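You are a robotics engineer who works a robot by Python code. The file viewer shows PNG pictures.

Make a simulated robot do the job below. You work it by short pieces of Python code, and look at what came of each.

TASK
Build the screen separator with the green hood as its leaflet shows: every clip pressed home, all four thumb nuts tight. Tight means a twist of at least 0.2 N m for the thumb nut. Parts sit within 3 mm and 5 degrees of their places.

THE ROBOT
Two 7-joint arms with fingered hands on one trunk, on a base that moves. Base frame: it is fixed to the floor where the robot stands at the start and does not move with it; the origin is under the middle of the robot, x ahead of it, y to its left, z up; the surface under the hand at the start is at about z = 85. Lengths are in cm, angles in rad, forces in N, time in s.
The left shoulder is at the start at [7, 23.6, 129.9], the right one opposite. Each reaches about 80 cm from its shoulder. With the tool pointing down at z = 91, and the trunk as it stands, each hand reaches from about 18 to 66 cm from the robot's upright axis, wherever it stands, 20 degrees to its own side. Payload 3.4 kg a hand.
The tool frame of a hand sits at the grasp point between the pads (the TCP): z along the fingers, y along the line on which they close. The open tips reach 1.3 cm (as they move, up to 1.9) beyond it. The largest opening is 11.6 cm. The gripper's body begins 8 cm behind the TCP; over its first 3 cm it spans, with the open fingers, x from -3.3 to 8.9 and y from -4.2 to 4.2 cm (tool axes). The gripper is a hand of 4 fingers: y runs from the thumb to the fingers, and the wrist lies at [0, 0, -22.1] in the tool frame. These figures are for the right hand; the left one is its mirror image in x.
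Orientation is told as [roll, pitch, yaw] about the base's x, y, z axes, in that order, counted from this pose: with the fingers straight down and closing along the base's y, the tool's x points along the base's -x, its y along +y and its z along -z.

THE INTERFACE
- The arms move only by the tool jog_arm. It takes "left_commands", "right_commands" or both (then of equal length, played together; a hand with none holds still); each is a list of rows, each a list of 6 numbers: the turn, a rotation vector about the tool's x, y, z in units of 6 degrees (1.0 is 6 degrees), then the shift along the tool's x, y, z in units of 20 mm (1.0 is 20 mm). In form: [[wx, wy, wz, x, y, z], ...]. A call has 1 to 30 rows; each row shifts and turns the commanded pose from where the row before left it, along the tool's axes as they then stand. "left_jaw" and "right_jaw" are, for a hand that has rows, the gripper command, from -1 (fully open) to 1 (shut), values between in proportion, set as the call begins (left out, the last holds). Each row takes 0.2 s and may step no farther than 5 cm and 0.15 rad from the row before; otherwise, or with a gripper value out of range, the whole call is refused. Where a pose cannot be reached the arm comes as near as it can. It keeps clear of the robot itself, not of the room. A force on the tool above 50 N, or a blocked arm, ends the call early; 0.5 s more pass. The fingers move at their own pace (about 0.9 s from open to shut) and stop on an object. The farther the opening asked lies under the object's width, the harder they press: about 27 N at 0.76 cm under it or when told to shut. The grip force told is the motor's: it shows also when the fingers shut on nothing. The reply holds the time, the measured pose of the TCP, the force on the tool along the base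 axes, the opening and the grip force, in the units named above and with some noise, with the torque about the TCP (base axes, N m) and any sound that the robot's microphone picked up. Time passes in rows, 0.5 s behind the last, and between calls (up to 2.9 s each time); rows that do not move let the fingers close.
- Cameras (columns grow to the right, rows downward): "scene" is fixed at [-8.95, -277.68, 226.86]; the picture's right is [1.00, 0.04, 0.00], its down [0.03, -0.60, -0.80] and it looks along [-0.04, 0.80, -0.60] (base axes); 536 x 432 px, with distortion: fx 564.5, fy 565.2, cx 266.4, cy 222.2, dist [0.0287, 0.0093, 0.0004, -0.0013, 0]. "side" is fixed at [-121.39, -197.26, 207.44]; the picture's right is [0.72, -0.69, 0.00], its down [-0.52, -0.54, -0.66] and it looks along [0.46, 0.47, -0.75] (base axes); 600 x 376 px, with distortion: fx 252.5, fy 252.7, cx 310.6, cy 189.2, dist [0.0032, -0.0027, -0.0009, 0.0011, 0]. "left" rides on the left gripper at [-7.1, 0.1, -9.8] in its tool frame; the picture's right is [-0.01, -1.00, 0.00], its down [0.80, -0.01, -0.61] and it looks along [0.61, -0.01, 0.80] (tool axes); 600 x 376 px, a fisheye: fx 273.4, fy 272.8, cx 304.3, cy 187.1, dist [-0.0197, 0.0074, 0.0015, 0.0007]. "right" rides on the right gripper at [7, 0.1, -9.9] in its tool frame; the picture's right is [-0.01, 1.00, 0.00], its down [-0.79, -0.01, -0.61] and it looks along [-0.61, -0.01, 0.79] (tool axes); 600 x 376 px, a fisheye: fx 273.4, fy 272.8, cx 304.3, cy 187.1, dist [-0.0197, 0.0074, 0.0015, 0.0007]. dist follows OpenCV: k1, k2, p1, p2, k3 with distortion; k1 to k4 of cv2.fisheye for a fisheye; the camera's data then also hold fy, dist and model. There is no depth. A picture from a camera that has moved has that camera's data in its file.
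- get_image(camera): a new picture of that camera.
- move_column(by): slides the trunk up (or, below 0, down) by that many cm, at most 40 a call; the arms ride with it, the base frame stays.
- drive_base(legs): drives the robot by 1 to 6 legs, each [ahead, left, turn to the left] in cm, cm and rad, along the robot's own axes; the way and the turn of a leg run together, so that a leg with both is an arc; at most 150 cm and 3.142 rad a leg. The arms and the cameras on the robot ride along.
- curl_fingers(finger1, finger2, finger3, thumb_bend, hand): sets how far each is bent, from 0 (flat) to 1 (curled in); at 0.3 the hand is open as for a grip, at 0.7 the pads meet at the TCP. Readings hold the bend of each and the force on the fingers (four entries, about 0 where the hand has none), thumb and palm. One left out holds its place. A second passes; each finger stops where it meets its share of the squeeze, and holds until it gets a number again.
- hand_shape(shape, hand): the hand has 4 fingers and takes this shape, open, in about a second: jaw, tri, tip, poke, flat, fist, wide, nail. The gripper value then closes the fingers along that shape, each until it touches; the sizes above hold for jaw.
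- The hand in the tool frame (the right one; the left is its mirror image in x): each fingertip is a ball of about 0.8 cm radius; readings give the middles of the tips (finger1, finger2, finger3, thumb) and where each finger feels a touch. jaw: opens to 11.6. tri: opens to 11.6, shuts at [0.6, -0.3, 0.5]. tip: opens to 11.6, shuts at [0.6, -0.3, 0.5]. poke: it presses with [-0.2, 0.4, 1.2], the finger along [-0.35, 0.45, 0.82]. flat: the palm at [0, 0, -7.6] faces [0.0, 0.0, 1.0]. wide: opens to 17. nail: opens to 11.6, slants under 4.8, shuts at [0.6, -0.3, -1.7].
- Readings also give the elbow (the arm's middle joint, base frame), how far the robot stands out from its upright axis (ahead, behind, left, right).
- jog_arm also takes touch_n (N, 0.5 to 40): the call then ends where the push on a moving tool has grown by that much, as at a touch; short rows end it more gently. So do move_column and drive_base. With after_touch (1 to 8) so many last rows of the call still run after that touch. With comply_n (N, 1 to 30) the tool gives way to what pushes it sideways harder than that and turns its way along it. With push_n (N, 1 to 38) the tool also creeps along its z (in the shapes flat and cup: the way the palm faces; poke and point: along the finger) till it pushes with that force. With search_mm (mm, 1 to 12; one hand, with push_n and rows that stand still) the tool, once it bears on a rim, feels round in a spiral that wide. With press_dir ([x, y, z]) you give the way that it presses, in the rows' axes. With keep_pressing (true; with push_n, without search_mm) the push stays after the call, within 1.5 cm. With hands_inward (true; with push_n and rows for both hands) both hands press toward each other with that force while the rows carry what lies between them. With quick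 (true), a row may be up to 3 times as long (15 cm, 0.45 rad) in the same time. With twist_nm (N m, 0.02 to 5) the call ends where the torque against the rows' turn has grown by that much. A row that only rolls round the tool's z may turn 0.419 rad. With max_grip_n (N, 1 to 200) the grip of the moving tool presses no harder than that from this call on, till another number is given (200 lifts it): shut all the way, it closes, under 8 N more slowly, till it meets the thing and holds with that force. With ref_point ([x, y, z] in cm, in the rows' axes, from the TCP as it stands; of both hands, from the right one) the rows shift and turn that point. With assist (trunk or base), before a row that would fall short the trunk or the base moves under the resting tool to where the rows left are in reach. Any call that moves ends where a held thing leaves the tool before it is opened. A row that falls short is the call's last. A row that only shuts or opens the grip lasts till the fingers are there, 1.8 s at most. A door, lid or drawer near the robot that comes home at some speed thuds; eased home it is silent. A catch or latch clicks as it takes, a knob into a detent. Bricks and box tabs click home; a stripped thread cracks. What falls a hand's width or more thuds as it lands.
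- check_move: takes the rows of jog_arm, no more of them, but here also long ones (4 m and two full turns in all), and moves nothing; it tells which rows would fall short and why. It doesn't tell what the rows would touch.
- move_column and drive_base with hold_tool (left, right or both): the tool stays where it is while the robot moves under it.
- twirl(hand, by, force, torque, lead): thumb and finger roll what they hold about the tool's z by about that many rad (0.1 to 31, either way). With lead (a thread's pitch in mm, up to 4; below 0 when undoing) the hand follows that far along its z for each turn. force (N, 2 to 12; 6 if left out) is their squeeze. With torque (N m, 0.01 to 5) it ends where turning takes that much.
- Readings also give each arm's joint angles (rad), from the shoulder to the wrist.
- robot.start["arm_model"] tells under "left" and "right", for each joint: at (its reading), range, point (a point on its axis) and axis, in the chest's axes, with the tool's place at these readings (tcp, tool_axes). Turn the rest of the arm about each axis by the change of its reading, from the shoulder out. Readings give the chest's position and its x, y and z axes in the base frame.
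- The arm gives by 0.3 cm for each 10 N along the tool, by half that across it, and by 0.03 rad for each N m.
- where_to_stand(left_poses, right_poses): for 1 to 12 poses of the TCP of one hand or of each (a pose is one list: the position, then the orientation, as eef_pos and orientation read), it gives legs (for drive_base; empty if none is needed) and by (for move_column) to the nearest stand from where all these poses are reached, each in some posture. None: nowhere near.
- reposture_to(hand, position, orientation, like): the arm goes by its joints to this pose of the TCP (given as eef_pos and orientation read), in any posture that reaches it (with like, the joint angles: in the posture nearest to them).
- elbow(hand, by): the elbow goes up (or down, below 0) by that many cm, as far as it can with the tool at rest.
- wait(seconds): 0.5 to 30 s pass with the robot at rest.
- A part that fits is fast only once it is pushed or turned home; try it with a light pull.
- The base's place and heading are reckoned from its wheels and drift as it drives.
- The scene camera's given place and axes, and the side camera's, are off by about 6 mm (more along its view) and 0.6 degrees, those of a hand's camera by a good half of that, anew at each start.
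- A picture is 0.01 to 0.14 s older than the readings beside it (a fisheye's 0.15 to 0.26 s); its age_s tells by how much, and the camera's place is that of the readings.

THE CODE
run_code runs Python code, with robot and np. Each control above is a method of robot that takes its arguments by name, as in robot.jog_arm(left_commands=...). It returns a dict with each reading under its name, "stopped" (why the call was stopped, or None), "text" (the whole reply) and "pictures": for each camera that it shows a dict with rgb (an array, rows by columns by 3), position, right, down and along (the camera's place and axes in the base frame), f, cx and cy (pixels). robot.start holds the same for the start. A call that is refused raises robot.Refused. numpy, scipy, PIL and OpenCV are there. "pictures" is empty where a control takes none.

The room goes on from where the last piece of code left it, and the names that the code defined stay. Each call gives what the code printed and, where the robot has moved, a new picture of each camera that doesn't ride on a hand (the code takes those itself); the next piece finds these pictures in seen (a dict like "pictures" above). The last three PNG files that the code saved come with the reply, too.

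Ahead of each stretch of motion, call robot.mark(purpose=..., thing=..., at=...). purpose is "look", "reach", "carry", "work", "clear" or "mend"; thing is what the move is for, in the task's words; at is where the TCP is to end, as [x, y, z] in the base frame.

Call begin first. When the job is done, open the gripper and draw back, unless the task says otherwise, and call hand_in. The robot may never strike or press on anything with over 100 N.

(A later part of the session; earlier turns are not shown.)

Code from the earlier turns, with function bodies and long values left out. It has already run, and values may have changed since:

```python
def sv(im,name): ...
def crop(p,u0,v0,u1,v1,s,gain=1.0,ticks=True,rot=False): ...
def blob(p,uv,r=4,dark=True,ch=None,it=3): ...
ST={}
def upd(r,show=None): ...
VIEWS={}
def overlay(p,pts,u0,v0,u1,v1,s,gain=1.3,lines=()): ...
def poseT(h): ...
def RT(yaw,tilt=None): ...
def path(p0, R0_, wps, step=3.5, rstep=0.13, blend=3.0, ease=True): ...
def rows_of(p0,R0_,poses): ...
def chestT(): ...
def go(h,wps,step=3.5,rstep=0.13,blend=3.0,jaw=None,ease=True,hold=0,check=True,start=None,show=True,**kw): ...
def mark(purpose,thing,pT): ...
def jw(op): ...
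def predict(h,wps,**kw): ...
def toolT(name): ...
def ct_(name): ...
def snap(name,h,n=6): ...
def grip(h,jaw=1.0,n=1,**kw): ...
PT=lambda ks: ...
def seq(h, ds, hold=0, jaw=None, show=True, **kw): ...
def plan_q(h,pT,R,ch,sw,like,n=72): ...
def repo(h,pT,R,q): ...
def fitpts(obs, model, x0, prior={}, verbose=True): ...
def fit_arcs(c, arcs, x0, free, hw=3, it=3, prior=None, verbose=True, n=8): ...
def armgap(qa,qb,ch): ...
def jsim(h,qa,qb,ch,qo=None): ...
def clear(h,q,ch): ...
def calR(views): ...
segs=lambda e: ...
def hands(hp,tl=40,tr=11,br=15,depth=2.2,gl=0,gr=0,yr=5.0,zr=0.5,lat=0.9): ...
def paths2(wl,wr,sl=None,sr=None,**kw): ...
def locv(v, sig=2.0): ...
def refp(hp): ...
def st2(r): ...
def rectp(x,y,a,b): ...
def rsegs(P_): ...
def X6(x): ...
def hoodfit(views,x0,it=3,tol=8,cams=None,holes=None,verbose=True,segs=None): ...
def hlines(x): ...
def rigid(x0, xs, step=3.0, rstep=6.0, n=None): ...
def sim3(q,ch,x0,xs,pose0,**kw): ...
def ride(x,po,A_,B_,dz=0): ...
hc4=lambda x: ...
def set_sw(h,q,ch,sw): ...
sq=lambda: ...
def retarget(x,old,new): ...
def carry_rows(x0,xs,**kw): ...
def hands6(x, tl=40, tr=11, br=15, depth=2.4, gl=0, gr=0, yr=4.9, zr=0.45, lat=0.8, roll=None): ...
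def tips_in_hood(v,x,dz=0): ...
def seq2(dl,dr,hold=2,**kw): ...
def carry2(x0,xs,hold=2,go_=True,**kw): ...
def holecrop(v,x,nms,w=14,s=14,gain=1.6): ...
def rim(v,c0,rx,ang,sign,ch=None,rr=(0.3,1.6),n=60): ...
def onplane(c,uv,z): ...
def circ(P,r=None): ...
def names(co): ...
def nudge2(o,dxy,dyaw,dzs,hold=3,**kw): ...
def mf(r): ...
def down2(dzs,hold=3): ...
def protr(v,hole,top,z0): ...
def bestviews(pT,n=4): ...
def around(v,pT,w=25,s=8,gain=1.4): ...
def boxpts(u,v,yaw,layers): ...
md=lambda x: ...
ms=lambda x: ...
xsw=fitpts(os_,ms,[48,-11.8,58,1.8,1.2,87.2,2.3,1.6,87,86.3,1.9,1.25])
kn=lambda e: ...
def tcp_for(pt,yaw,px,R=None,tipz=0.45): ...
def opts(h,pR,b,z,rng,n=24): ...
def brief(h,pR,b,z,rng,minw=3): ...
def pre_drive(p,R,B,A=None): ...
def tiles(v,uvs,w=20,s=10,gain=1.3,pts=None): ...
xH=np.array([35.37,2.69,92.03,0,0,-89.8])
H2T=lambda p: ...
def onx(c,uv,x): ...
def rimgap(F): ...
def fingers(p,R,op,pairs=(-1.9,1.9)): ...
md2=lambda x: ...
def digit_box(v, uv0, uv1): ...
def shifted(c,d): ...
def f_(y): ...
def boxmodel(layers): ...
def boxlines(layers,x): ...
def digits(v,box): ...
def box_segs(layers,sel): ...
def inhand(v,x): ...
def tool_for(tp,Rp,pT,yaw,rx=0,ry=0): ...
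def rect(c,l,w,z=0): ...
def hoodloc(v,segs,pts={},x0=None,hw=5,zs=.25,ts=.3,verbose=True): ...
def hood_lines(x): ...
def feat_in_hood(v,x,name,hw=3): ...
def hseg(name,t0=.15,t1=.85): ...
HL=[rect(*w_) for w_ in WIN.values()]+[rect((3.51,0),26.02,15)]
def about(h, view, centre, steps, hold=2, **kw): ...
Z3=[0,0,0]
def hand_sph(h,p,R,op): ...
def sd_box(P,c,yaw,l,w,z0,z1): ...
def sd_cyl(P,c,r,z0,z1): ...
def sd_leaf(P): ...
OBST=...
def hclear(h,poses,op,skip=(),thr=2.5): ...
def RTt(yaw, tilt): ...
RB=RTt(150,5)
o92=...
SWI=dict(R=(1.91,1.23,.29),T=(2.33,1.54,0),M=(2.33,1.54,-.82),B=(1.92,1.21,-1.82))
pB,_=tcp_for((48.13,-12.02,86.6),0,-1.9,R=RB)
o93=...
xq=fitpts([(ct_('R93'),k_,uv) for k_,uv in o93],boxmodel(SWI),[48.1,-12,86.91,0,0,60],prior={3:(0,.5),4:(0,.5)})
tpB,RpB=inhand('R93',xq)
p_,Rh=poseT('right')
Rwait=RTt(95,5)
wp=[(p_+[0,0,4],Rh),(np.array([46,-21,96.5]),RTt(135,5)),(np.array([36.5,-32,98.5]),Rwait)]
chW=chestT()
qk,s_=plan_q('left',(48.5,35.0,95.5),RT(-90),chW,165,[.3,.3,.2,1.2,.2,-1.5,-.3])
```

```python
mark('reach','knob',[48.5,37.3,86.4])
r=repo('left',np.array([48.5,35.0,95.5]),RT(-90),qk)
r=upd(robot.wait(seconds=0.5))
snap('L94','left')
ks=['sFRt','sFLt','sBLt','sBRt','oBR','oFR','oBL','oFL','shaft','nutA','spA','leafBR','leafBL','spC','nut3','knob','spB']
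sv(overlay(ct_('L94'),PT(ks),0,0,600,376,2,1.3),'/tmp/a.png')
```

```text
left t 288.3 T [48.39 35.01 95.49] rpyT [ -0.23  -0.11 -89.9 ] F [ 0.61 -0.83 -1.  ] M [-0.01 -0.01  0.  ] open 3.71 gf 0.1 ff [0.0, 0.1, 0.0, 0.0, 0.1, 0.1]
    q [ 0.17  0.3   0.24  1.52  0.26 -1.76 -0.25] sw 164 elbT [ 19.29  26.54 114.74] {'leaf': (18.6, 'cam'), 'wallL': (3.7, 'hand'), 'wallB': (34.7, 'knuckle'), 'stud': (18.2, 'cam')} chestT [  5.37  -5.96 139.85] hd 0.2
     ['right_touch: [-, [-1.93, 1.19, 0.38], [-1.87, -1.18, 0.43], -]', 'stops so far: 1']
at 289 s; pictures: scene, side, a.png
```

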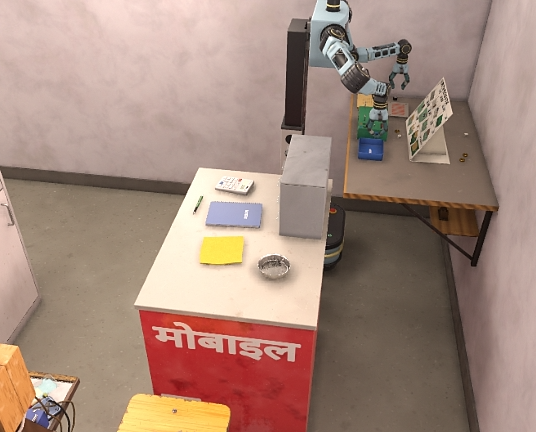

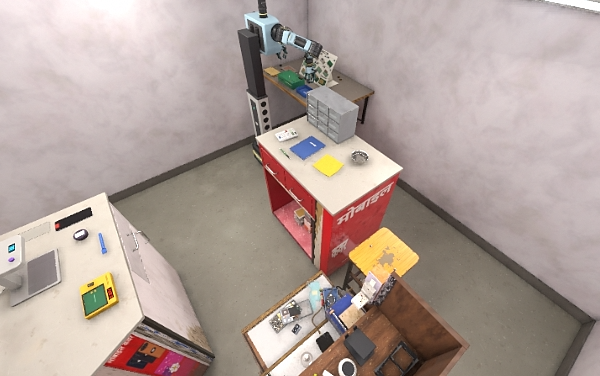

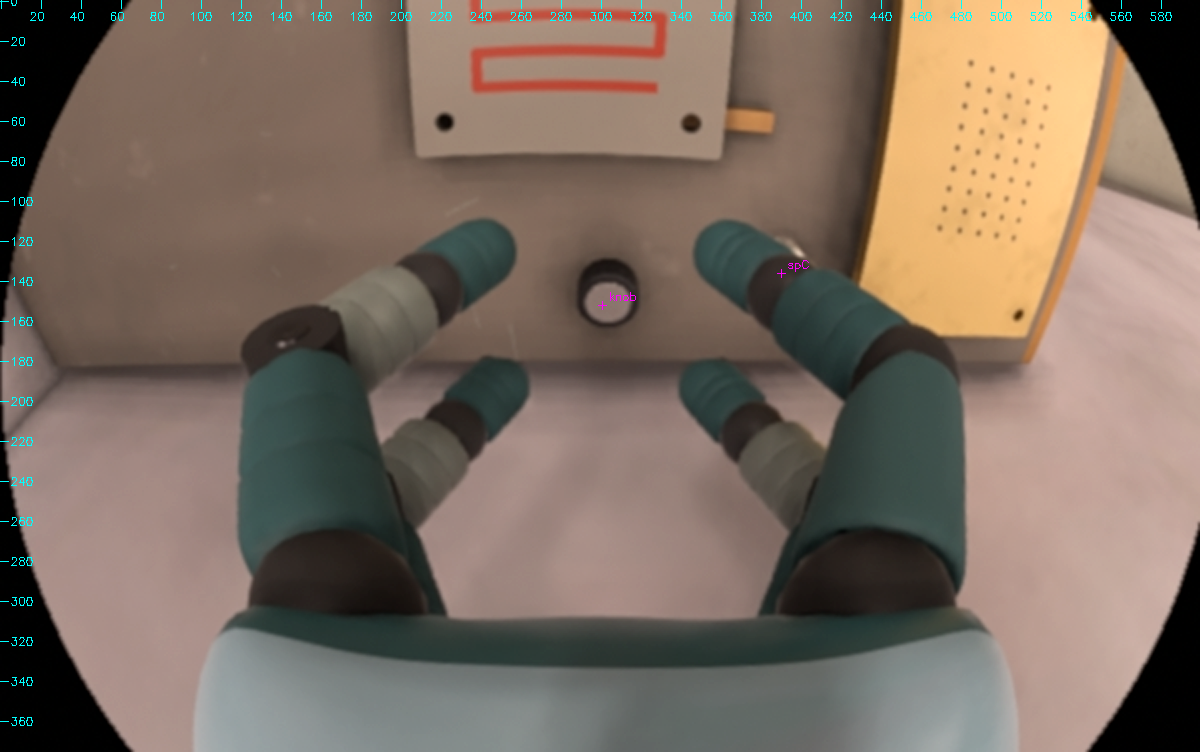

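```python
xk,_=fit_arcs(ct_('L94'),lambda e:[('arc',1.48,e[0],0,360),('sil',e[1],0.3,1.1,1),('sil',e[1],0.3,1.1,-1)],[48.3,39.0,85.1,0,0,0,.92,1.27],[0,1,6,7],hw=3)
print([onplane(ct_('L94'),uv,85.1).round(1) for uv in ((100,182.5),(300,181),(480,181))])
print('heater',[onplane(ct_('L94'),blob(VIEWS['L94']['p'],uv,5),86.23).round(2) for uv in ((222,61),(345,61.5))])
RK=RT(-90); pK,_=tcp_for((xk[0],xk[1],86.02),0,1.9,R=RK); print(pK,hclear('left',[(pK,RK)],3.7,skip=['knob']))
r=go('left',[(pK+[0,0,5],RK),(pK+[0,0,2.6],RK)],step=2.2,blend=1,start=toolT('L94'),hold=2,jaw=1-2*3.4/17)
snap('L95','left')
xk2,cv__=fit_arcs(ct_('L95'),lambda e:[('arc',1.48,e[0],0,360),('sil',e[1],0.3,1.1,1),('sil',e[1],0.3,1.1,-1)],xk,[0,1,6,7],hw=4)
print(toolT('L95')[0]); sv(overlay(ct_('L95'),{},230,100,380,230,7,1.6,lines=cv__),'/tmp/a.png')
```

```text
fit [48.269, 39.055, 85.1, 0.0, 0.0, 0.0, 0.927, 1.28] res [-0.01, -0.06, -0.06] sd [0.19, 0.07, 0.07]
[array([71.9, 43.3, 85.1]), array([48.6, 43.1, 85.1]), array([29. , 42.8, 85.1])]
heater [array([54.2 , 31.59, 86.23]), array([45.4 , 31.81, 86.23])]
[48.27 37.15 86.47] {'table': 0.14, 'wall': 1.95, 'spC': 2.18, 'heat': 1.45}
left t 290.3 T [48.41 37.3  89.21] rpyT [ -0.     0.52 -89.96] F [0.27 0.23 0.6 ] M [ 0.   -0.02 -0.03] open 3.46 gf 0.1 ff [0.0, 0.0, 0.0, 0.0, 0.1, 0.0]
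    q [ 0.19  0.32  0.24  1.27  0.25 -1.54 -0.31] sw 162 elbT [ 19.51  27.   115.31] {'leaf': (18.0, 'cam'), 'wallL': (1.4, 'hand'), 'wallB': (34.7, 'knuckle'), 'stud': (17.4, 'cam')} chestT [  5.37  -5.95 139.85] hd 0.2
     ['left_mean force: [0.3, -0.25, -0.75]', 'right_mean force: [0.09, 0.02, -0.14]', 'right_touch: [-, [-1.92, 1.21, 0.39], [-1.87, -1.17, 0.39], -]', "left joints allow a turn about the tool's z of: [3.142, -4.014]", 'stops so far: 1']
fit [48.368, 39.02, 85.1, 0.0, 0.0, 0.0, 0.923, 1.264] res [-0.01, -0.03, -0.03] sd [0.13, 0.46, 0.05]
[48.4  37.22 89.12]
at 290 s; pictures: scene, side, a.png
```

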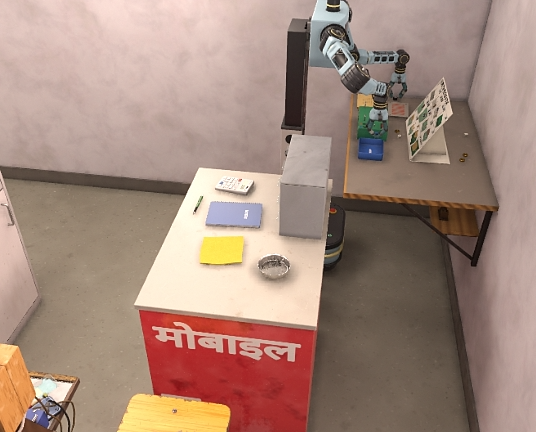

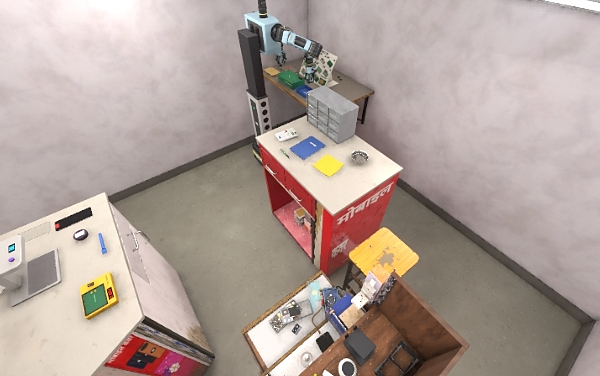

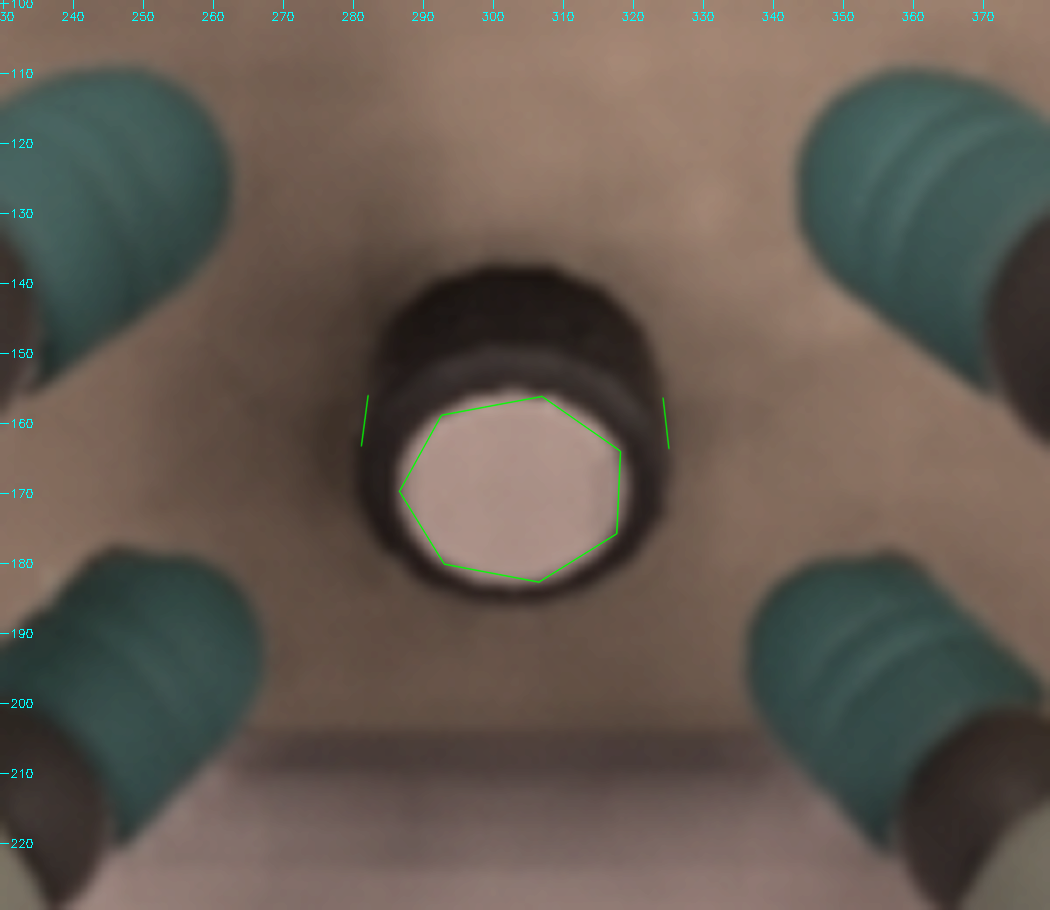

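```python
KN=lambda e:[('arc',e[0],.925,0,360),('arc',0,1.27,215,325),('sil',1.27,0.3,1.1,1),('sil',1.27,0.3,1.1,-1)]
xk3,_=fit_arcs(ct_('L95'),KN,np.r_[xk2[:6],1.48],[0,1,6],hw=3)
pK,_=tcp_for((xk3[0],xk3[1],86.02),0,1.9,R=RK); print(pK)
r=go('left',[(pK,RK)],step=.8,start=toolT('L95'),hold=1,show=False,touch_n=4); print(r['stopped'])
r=grip('left',1-2*1.2/17,max_grip_n=27)
snap('L96','left')
xk4,cv__=fit_arcs(ct_('L96'),KN,xk3,[0,1,2],hw=4)
tpK,_=inhand('L96',xk4[:6]); print(tpK)
sv(overlay(ct_('L96'),{},230,120,380,240,7,1.6,lines=cv__),'/tmp/a.png')
```

```text
fit [48.371, 39.005, 85.1, 0.0, 0.0, 0.0, 1.498] res [-0.06, 0.05, -0.24, 0.06] sd [0.09, 0.13, 0.44, 0.07]
[48.37 37.11 86.47]
None
left t 297.3 T [48.29 37.08 86.54] rpyT [  0.06  -0.17 -89.85] F [0.15 0.42 0.1 ] M [0.01 0.01 0.  ] open 1.69 gf 16.9 ff [0.0, 16.8, 16.9, 0.0, 0.1, 0.0]
    q [ 0.21  0.31  0.23  1.16  0.25 -1.45 -0.33] sw 162 elbT [ 20.15  26.58 115.33] {'leaf': (17.3, 'cam'), 'wallL': (1.4, 'hand'), 'wallB': (34.8, 'knuckle'), 'stud': (16.9, 'cam')} chestT [  5.37  -5.95 139.85] hd 0.2
     ['left_mean force: [-0.13, -0.03, -0.24]', 'left_touch: [-, [1.87, 1.27, 0.33], [1.82, -1.26, 0.27], -]', 'right_mean force: [0.05, 0.07, -0.06]', 'right_touch: [-, [-1.81, 1.17, 0.4], [-1.94, -1.22, 0.44], -]', "left joints allow a turn about the tool's z of: [2.967, -4.014]", 'stops so far: 1']
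    tips [[-1.93, 0.36, -0.1], [1.87, 1.7, 0.41], [1.85, -1.79, 0.38], [-1.88, -0.82, 0.1]]
fit [48.319, 39.11, 85.22, 0.0, 0.0, 0.0, 1.498] res [-0.09, 0.29, -0.13, 0.27] sd [0.67, 0.32, 0.47, 0.28]
[2.03 0.03 1.25]
at 297 s; pictures: scene, side, a.png
```

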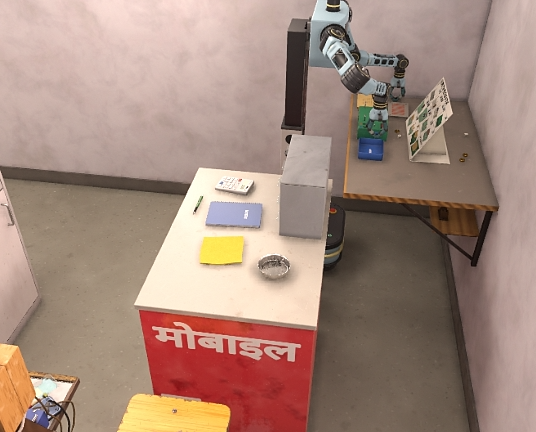

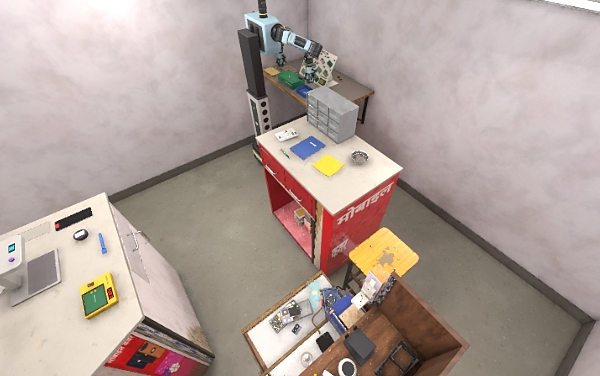

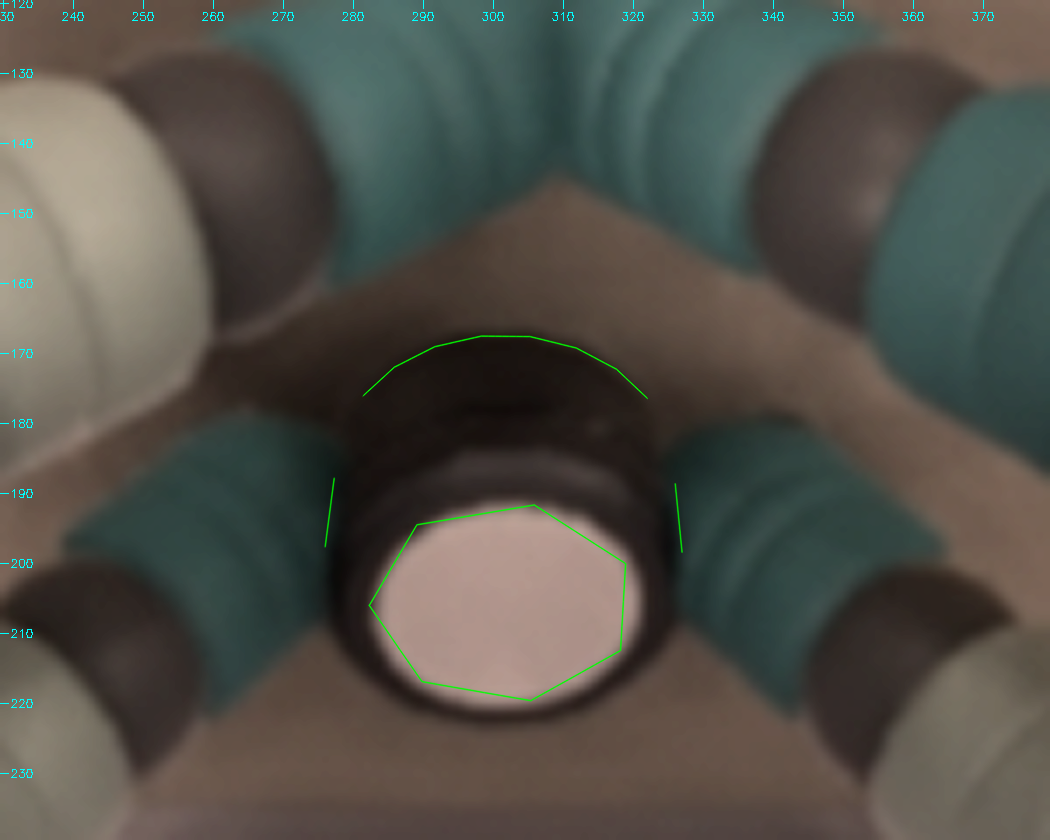

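```python
OBST.pop('knob'); sh=H2T([13.12,.55,0]); RS=RT(-108)
pS=sh+[0,0,0.82+1.2]-RS@tpK
p_,Rh=toolT('L96'); wp=[(p_+[0,-.6,4.5],Rh),(np.array([46.5,20,98.3]),RT(-95)),(np.array([43,-6,98.6]),RT(-104)),(pS+[0,0,2.6],RS),(pS,RS)]
ps_=path(p_,Rh,wp,step=3.2,blend=2.5); print(len(ps_),hclear('left',ps_[1:],1.9),hclear('left',[(pS-[0,0,2.0],RS)],3.2))
qs=predict('left',wp,step=3.2,blend=2.5); Q_=np.array(qs); print(Q_[:,1].min(),np.abs(Q_[:,5]).max(),min(armgap(q_,np.array(ST['right_joint angles']),chestT()) for q_ in qs))
kb=np.array([np.r_[p+R@(tpK-[0,0,.7]),1.3] for p,R in ps_]); print({k_:sd_cyl(kb,*OBST[k_][1:]).min().round(1) for k_ in ('sBL','sBR')})
```

```text
21 {'hood': 2.04, 'disp': 1.76, 'shaft': 1.67, 'sBR': 1.5} {'hood': 0.04, 'disp': 0.07, 'shaft': 1.27}
pred q [-0.06 -0.3  -0.75  1.62 -0.27 -1.77  0.39] sw -163 {'leaf': (9.7, 'tip'), 'wallL': (1.6, 'hand'), 'wallB': (34.8, 'knuckle'), 'stud': (1.8, 'tip')}
-0.30364213080546587 1.925082834174095 (3.8, 'cam', 'hand')
{'sBL': np.float64(4.4), 'sBR': np.float64(1.4)}
at 297 s; pictures: none, as the robot has not moved
```

```python
mark('carry','knob',pS-[0,0,2])
r=go('left',wp,step=3.2,blend=2.5,start=toolT('L96'),hold=2)
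snap('L97','left')
sv(overlay(ct_('L97'),PT(ks),50,20,550,330,3,1.3,lines=HL),'/tmp/a.png')
```

```text
left t 302.7 T [ 35.34 -12.27  95.41] rpyT [   0.      0.11 -108.24] F [-0.19 -0.12  0.3 ] M [ 0.   -0.03 -0.04] open 1.71 gf 17.0 ff [0.0, 15.3, 15.2, 0.1, 0.0, 0.1]
    q [ 0.14 -0.11 -0.95  1.63  0.05 -1.8   0.64] sw 176 elbT [ 17.54  12.48 113.39] {'leaf': (16.7, 'tip'), 'wallL': (19.4, 'upper'), 'wallB': (47.7, 'knuckle'), 'stud': (3.3, 'tip')} chestT [  5.33  -6.04 139.79] hd 0.2
     ['left_mean force: [-0.08, 0.07, -0.08]', 'left_touch: [-, [1.95, 1.31, 0.35], [1.81, -1.16, 0.31], -]', 'right_mean force: [0.13, 0.13, 0.04]', 'right_touch: [-, [-1.87, 1.16, 0.36], [-1.93, -1.18, 0.43], -]', "left joints allow a turn about the tool's z of: [4.363, 0.0]", 'stops so far: 1']
at 303 s; pictures: scene, side, a.png
```

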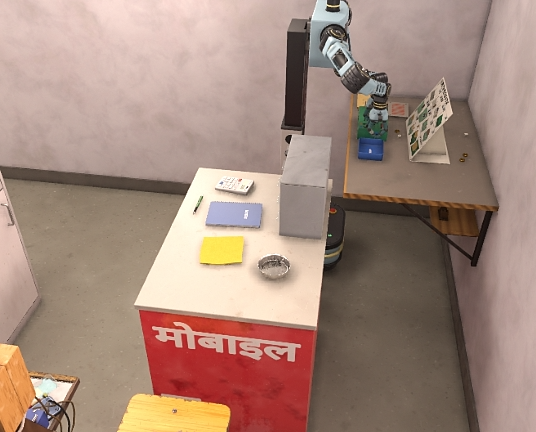

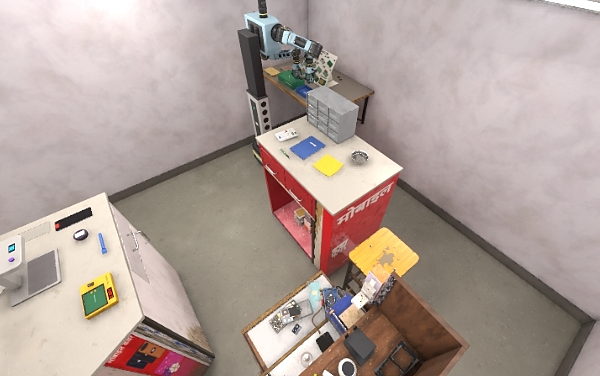

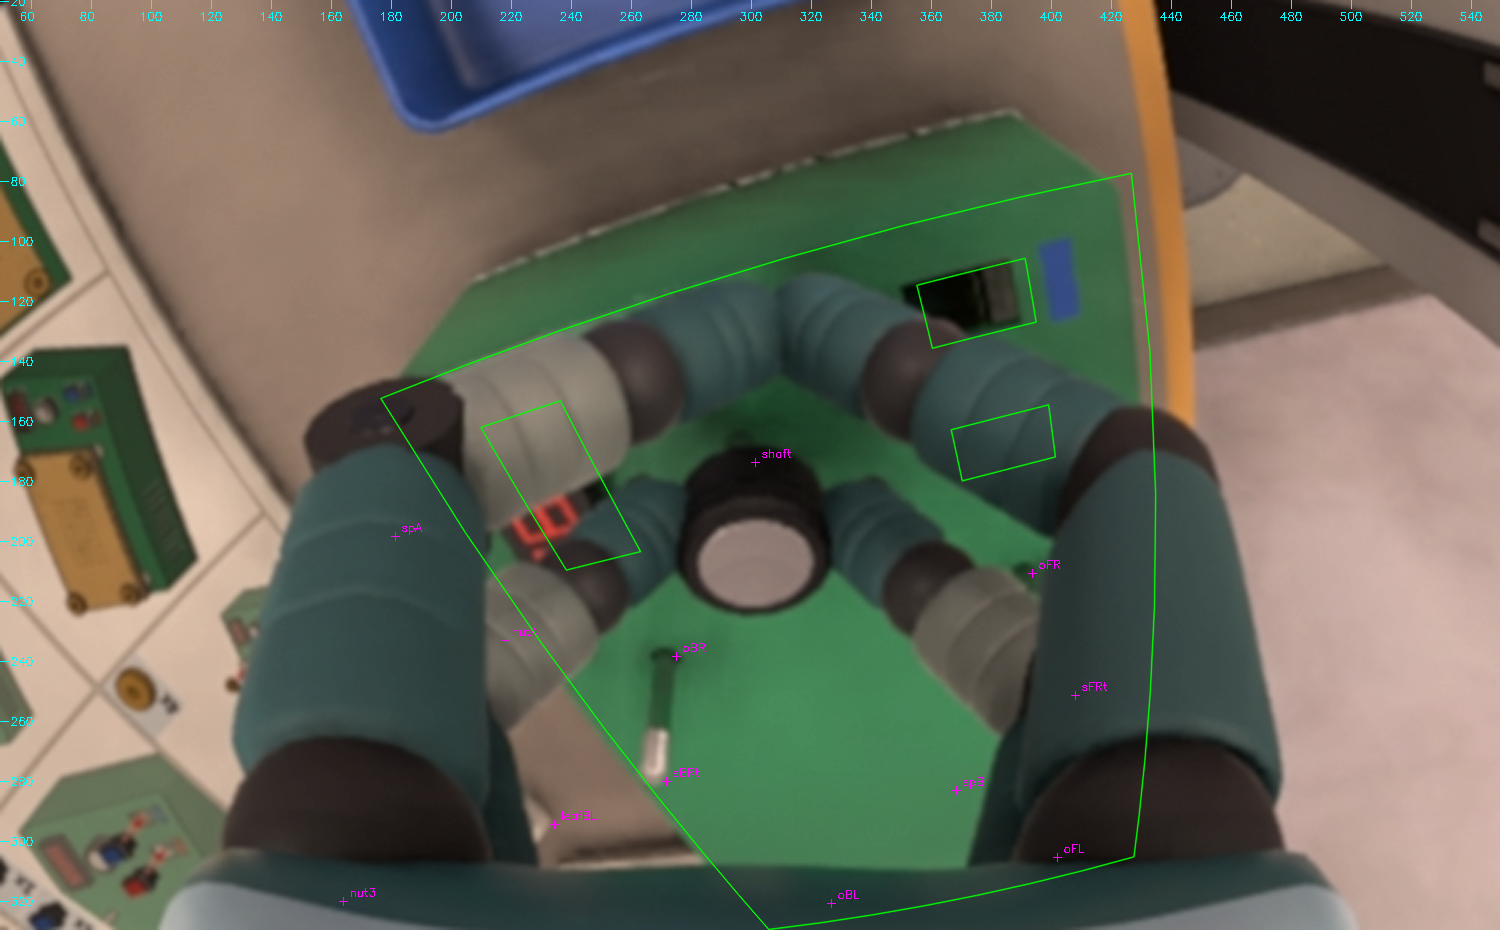

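```python
sv(np.hstack([crop(ct_('L97'),260,150,345,290,7,2.2),crop(ct_('L97'),335,80,435,220,7,2.0)]),'/tmp/a.png')
xv_=hoodloc('L97',[('front',.78,.95),('back',.15,.55),'blueF','blueR',('blueL',.1,.5)],dict(oBR=(271,238),sBRt=(267.5,279)),hw=3)
P_,R_=toolT('L97'); x0=np.r_[P_+R_@tpK,0,0,-18,1.5]
KN2=lambda e:[('arc',e[0],.925,0,360),('arc',0,1.27,215,325),('arc',1.2,1.27,30,150)]
xk5,cv__=fit_arcs(ct_('L97'),KN2,x0,[0,1,2,3,4],hw=3,prior={2:(x0[2],.05)})
R_,t_=X6(xv_); print('shaft',R_@[13.12,.55,.82]+t_,'knob',xk5[:3])
sv(overlay(ct_('L97'),{'s':R_@[13.12,.55,0]+t_},250,140,350,240,10,2.2,lines=cv__+hood_lines(xv_)),'/tmp/b.png')
```

```text
L97 hood [35.66, 2.65, 91.96, -0.09, -0.1, -89.9] d [0.29, -0.04, -0.07, -0.09, -0.1, -0.1] seg [0.1, 0.2, 0.1, 0.0, -0.1] pts [0.6, -0.2, -0.1, 0.3]
fit [36.02, -10.403, 94.153, -0.838, -2.807, -18.0, 1.5] res [0.2, 0.03, -0.06] sd [0.32, 0.15, 0.88]
shaft [ 36.23 -10.47  92.8 ] knob [ 36.02 -10.4   94.15]
at 303 s; pictures: a.png, b.png
```

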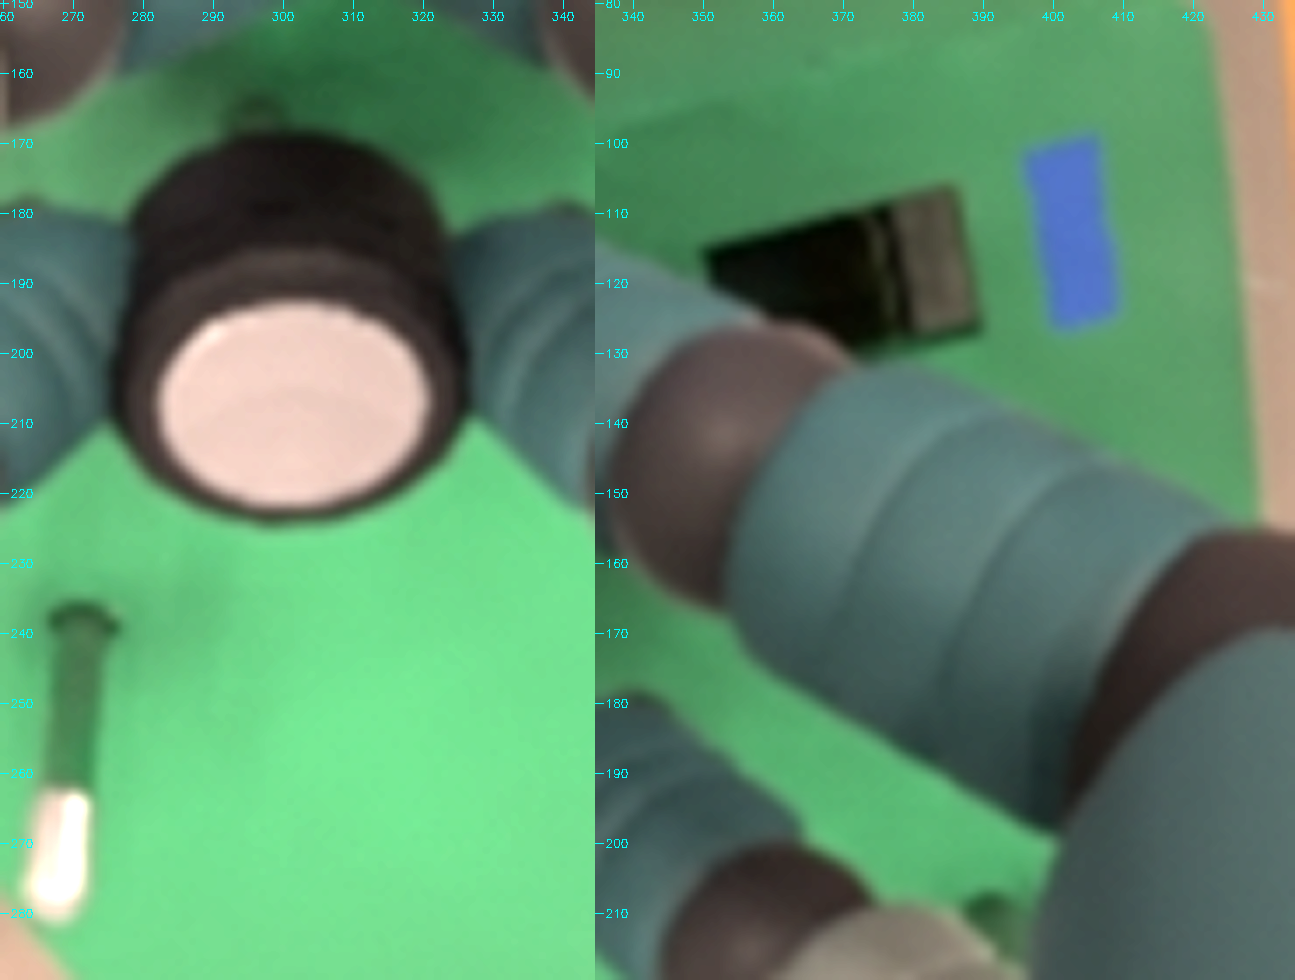

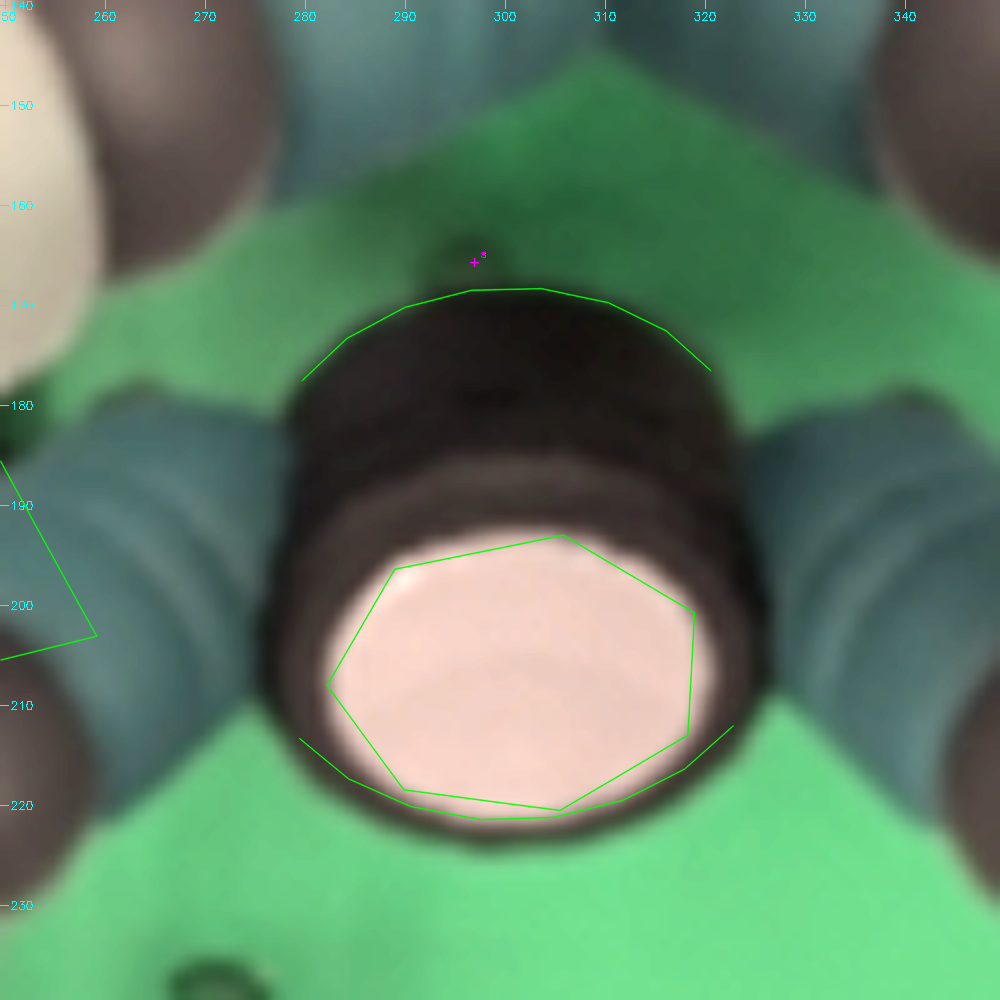

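```python
KN3=lambda e:[('arc',e[0],.925,0,300),('arc',e[0],.925,30,330),('arc',0,1.27,215,325)]
for zz in (1.25,1.38):
    x0=np.r_[P_+toolT('L97')[1]@np.r_[tpK[:2],zz],0,0,-18,1.5]
    xk5,cv__=fit_arcs(ct_('L97'),KN3,x0,[0,1,3,4],hw=3); print(inhand('L97',xk5[:6])[0])
fit_arcs(ct_('L97'),KN3,x0,[0,1,2,3,4],hw=3)
fit_arcs(ct_('L95'),KN3,xk3,[0,1,2,3,4],hw=3); fit_arcs(ct_('L94'),KN3,np.r_[xk[:6],1.5],[0,1,2,3,4],hw=3)
for z_ in (91.86,91.96,92.06): print(z_,onplane(ct_('L97'),(296.3,167.2),z_))
```

```text
fit [36.047, -10.327, 94.067, -0.63, -2.8, -18.0, 1.5] res [0.33, 0.3, 0.34] sd [0.31, 0.38, 0.16]
[2.09 0.11 1.25]
fit [36.071, -10.25, 93.937, -1.137, -2.686, -18.0, 1.5] res [0.54, 0.45, 0.39] sd [0.42, 0.52, 0.17]
[2.18 0.1  1.38]
fit [36.004, -10.472, 94.278, -0.259, -2.979, -18.0, 1.5] res [-0.03, -0.05, 0.04] sd [0.21, 0.13, 0.14]
fit [48.385, 39.015, 85.061, -0.609, -0.045, 0.0, 1.498] res [-0.07, 0.02, 0.03] sd [0.12, 0.12, 0.07]
fit [48.268, 39.081, 85.05, 0.265, 0.798, 0.0, 1.5] res [0.01, -0.03, 0.01] sd [0.08, 0.1, 0.07]
91.86 [ 36.33 -10.31  91.86]
91.96 [ 36.3  -10.37  91.96]
92.06 [ 36.28 -10.43  92.06]
at 303 s; pictures: none, as the robot has not moved
```

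```python
ay=np.array([.309,.951,0])
r=about('left','L97',(36.03,-10.39,94.15),[([.15,-.02,-.35],ay*1.3),([.1,0,-.4],ay*1.2),([0,0,-.3],Z3),([0,0,-.2],Z3),([0,0,-.15],Z3),([0,0,-.15],Z3),([0,0,-.15],Z3),([0,0,-.15],Z3)],touch_n=3)
snap('L98','left')
xv_=hoodloc('L98',[('front',.8,.95),('back',.2,.55),'blueF','blueR',('blueL',.1,.4)],{},x0=xv_,hw=3)
P_,R_=toolT('L98'); x0=np.r_[P_+R_@[2.05,.1,1.17],0,0,-18,1.5]
xk5,cv__=fit_arcs(ct_('L98'),KN3,x0,[0,1,3,4],hw=3); R_,t_=X6(xv_); print('shaft',R_@[13.12,.55,.82]+t_,'knob',xk5[:3])
sv(overlay(ct_('L98'),{'s':R_@[13.12,.55,0]+t_},240,120,420,300,6,2.0,lines=cv__+hood_lines(xv_)),'/tmp/b.png')
```

```text
left t 304.8 T [ 35.49 -12.13  93.46] rpyT [  -2.41   -0.   -108.18] F [-1.18 -0.25  0.1 ] M [0.02 0.03 0.02] open 1.71 gf 16.9 ff [0.0, 14.9, 15.6, 0.0, 0.1, 0.0]
    q [ 0.2  -0.1  -0.96  1.53  0.13 -1.76  0.67] sw 173 elbT [ 18.66  12.66 113.75] {'leaf': (15.3, 'knuckle'), 'wallL': (19.4, 'upper'), 'wallB': (47.1, 'knuckle'), 'stud': (2.8, 'knuckle')} chestT [  5.3   -6.03 139.78] hd 0.2
     ['left_mean force: [-1.28, 0.3, 0.34]', 'left_touch: [-, [1.97, 1.27, 0.27], [1.78, -1.16, 0.24], -]', 'right_mean force: [0.59, -0.23, -0.08]', 'right_touch: [-, [-1.91, 1.22, 0.37], [-1.94, -1.18, 0.39], -]', "left joints allow a turn about the tool's z of: [4.363, 0.0]", 'stops so far: 1']
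L98 hood [35.47, 2.62, 92.04, 0.07, 0.09, -89.83] d [0.1, -0.07, 0.01, 0.07, 0.09, -0.03] seg [-0.0, -0.0, 0.1, -0.0, 0.0] pts []
fit [36.169, -10.388, 92.298, -1.699, 0.436, -18.0, 1.5] res [0.28, 0.26, 0.37] sd [0.35, 0.36, 0.2]
shaft [ 36.06 -10.5   92.84] knob [ 36.17 -10.39  92.3 ]
at 305 s; pictures: scene, side, b.png
```

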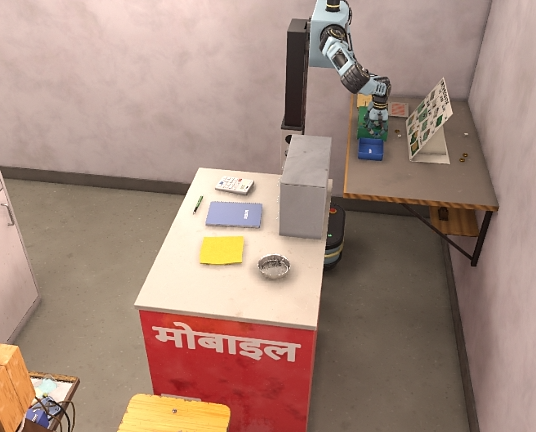

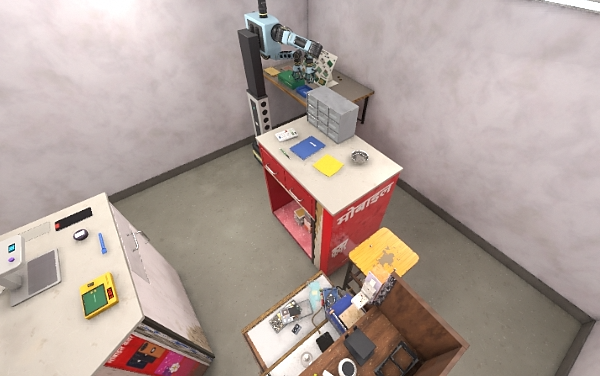

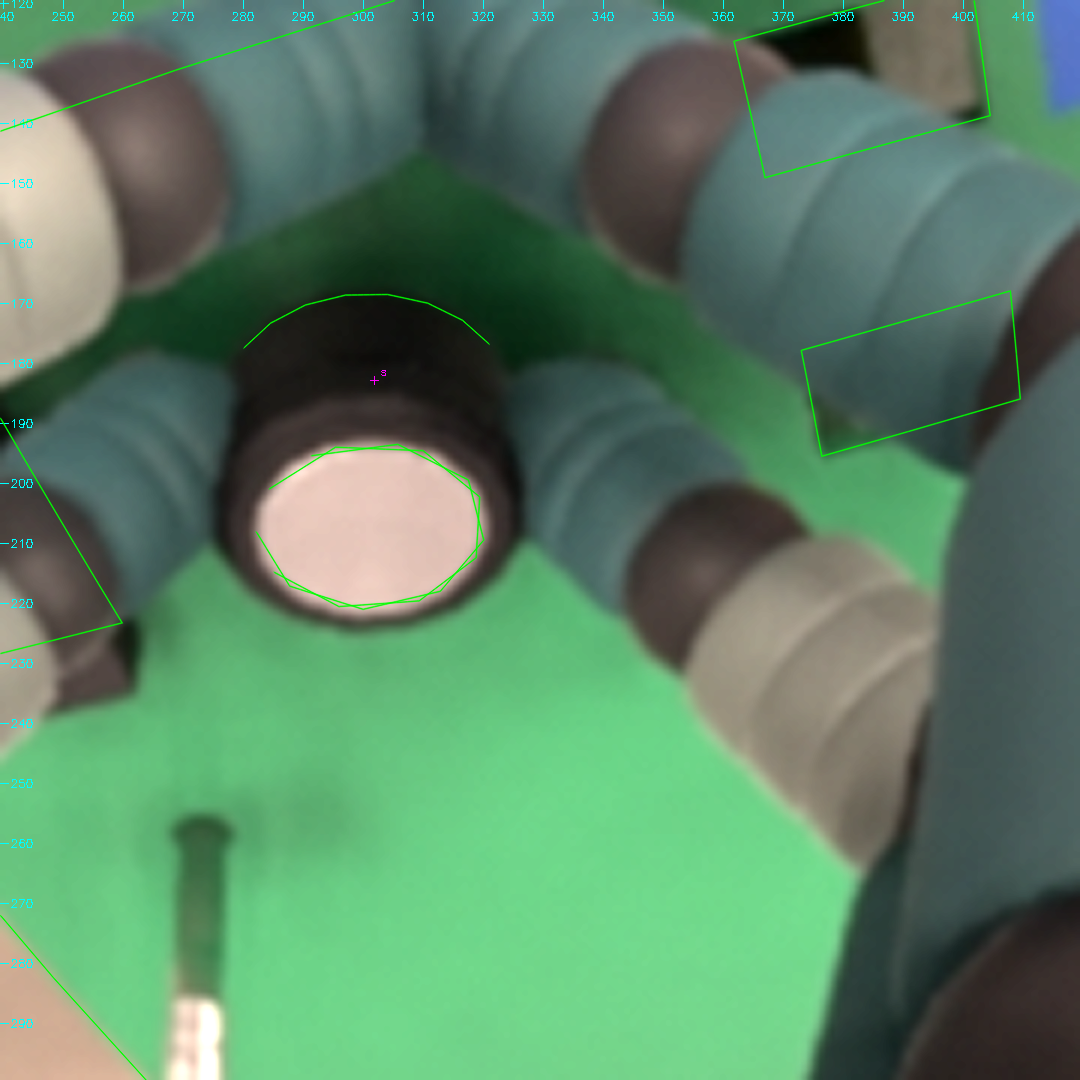

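```python
mark('work','knob',[35.4,-12.2,93.2])
r=seq('left',[[-.07,0,-.12],[0,0,-.15],[0,0,-.15],[0,0,-.15],[0,0,-.1]],hold=3,touch_n=14)
snap('L99','left')
sv(crop(ct_('L99'),240,130,380,250,7,2.0),'/tmp/b.png')
```

```text
left t 306.8 T [ 35.75 -12.35  93.38] rpyT [  -1.83    0.23 -108.12] F [ 0.53 -1.04 12.  ] M [ 0.2  -0.18  0.  ] open 1.77 gf 18.0 ff [0.0, 26.7, 20.9, 0.0, 0.0, 0.0]
    q [ 0.2  -0.1  -0.97  1.53  0.12 -1.75  0.67] sw 173 elbT [ 18.66  12.66 113.75] {'leaf': (15.2, 'knuckle'), 'wallL': (19.3, 'upper'), 'wallB': (47.0, 'knuckle'), 'stud': (2.6, 'knuckle')} chestT [  5.4   -5.91 139.81] hd 0.2
     ['left_mean force: [0.61, -0.46, 12.96]', 'left_touch: [-, [1.79, 1.34, 0.59], [1.81, -1.23, 0.32], -]', 'right_mean force: [0.16, 0.05, 0.02]', 'right_touch: [-, [-1.95, 1.18, 0.45], [-1.89, -1.26, 0.34], -]', "left joints allow a turn about the tool's z of: [4.363, 0.0]", 'stops so far: 1']
at 307 s; pictures: scene, side, b.png
```

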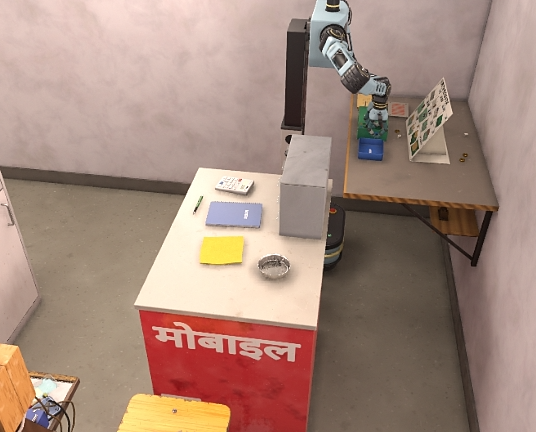

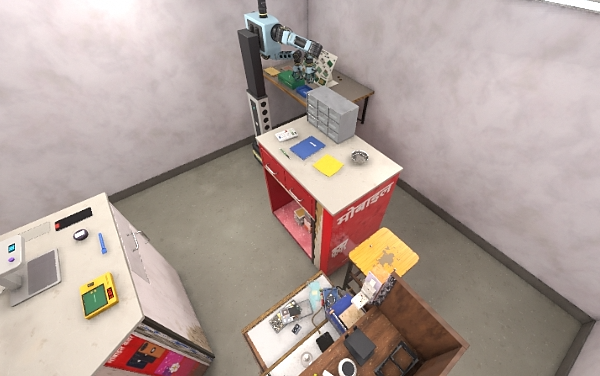

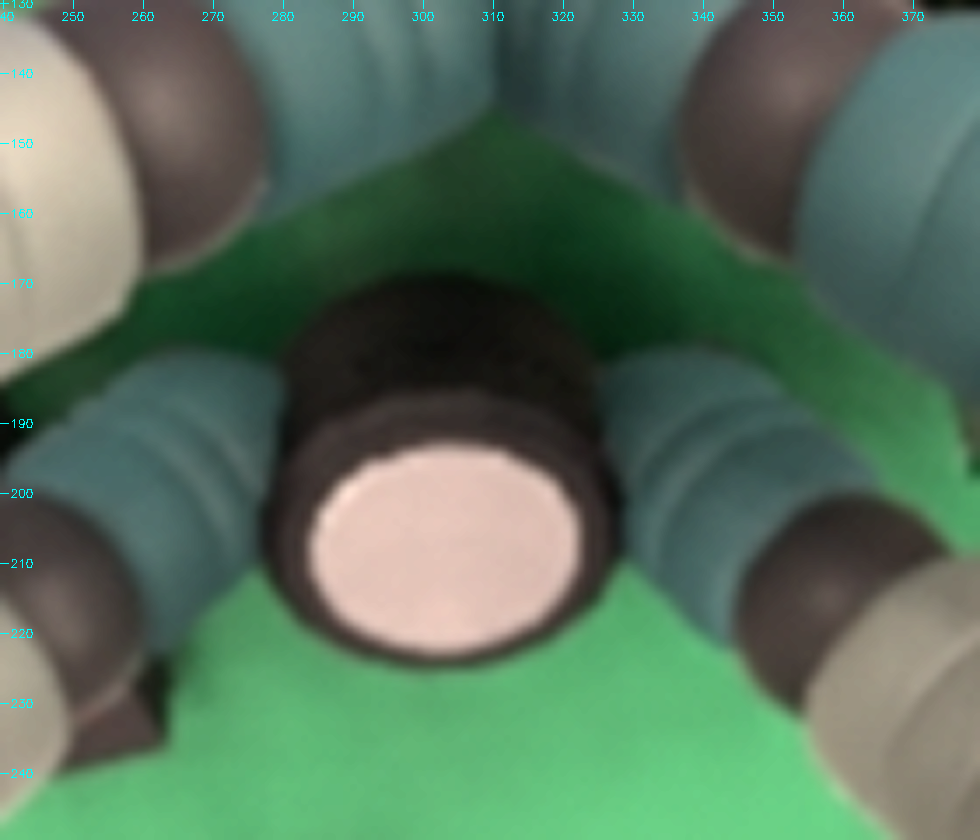

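```python
p_,Rh=poseT('left')
rows=rows_of(p_,Rh,[(p_+[0,0,.5],Rh)])
r=upd(robot.jog_arm(left_commands=rows),'left')
p_,Rh=poseT('left')
rows=[[0]*6]+rows_of(p_,Rh,[(p_+[-.1,0,.2],Rh),(p_+[-.1,0,1.0],Rh),(p_+[0,0,1.9],RT(-108))])+[[0]*6]*2
r=upd(robot.jog_arm(left_commands=rows,left_jaw=1-2*3.05/17),'left')
snap('L100','left')
xv_=hoodloc('L100',[('front',.8,.95),('back',.2,.55),'blueF','blueR',('blueL',.1,.4)],{},x0=xH+[.2,0,0,0,0,0],hw=4)
R_,t_=X6(xv_); x0=np.r_[R_@[13.12,.55,.1]+t_,0,0,-18,1.5]
xk5,cv__=fit_arcs(ct_('L100'),KN3,x0,[0,1,2],hw=4); print('knob in hood',R_.T@(xk5[:3]-t_))
xk5,cv__=fit_arcs(ct_('L100'),KN3,x0,[2],hw=4); print('knob in hood',R_.T@(xk5[:3]-t_))
sv(overlay(ct_('L100'),{'s':R_@[13.12,.55,0]+t_},220,100,420,300,6,2.0,lines=cv__+hood_lines(xv_)),'/tmp/b.png')
```

```text
left t 307.3 T [ 35.75 -12.33  93.4 ] rpyT [  -2.12    0.11 -108.18] F [-1.03 -0.63  2.  ] M [ 0.01 -0.08  0.02] open 1.71 gf 17.7 ff [0.0, 20.2, 18.3, 0.0, 0.0, 0.1]
    q [ 0.2  -0.1  -0.96  1.53  0.12 -1.75  0.67] sw 173 elbT [ 18.95  12.54 113.73] {'leaf': (15.3, 'knuckle'), 'wallL': (19.4, 'upper'), 'wallB': (47.0, 'knuckle'), 'stud': (2.8, 'knuckle')} chestT [  5.44  -6.07 139.93] hd 0.2
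     ['left_touch: [-, [1.8, 1.3, 0.28], [1.83, -1.35, 0.3], -]', 'right_touch: [-, [-1.88, 1.3, 0.42], [-1.92, -1.14, 0.45], -]', "left joints allow a turn about the tool's z of: [4.363, 0.0]", 'stops so far: 1']
left t 309.3 T [ 35.41 -12.28  95.28] rpyT [  -0.4    -0.11 -108.18] F [-0.43  1.06 -0.3 ] M [-0.02 -0.    0.02] open 3.03 gf 0.1 ff [0.1, 0.0, 0.0, 0.1, 0.0, 0.1]
    q [ 0.18 -0.09 -0.97  1.62  0.11 -1.79  0.68] sw 173 elbT [ 18.78  12.77 113.64] {'leaf': (16.4, 'tip'), 'wallL': (19.4, 'upper'), 'wallB': (47.3, 'knuckle'), 'stud': (3.5, 'tip')} chestT [  5.44  -6.03 139.95] hd 0.2
     ['left_mean force: [-0.38, -0.03, 0.15]', 'right_mean force: [0.05, -0.02, -0.1]', 'right_touch: [-, [-1.9, 1.19, 0.42], [-1.9, -1.24, 0.3], -]', "left joints allow a turn about the tool's z of: [4.363, -0.175]", 'stops so far: 1']
L100 hood [35.64, 2.52, 92.01, 0.07, 0.02, -90.14] d [0.27, -0.17, -0.02, 0.07, 0.02, -0.34] seg [0.0, -0.1, -0.1, -0.5, 0.6] pts []
fit [36.214, -10.531, 92.412, 0.0, 0.0, -18.0, 1.5] res [-0.11, -0.13, 0.11] sd [0.14, 0.14, 0.09]
knob in hood [13.05  0.61  0.4 ]
fit [36.158, -10.598, 92.536, 0.0, 0.0, -18.0, 1.5] res [-0.26, -0.3, -0.09] sd [0.38, 0.36, 0.38]
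knob in hood [13.12  0.55  0.53]
at 309 s; pictures: scene, side, b.png
```

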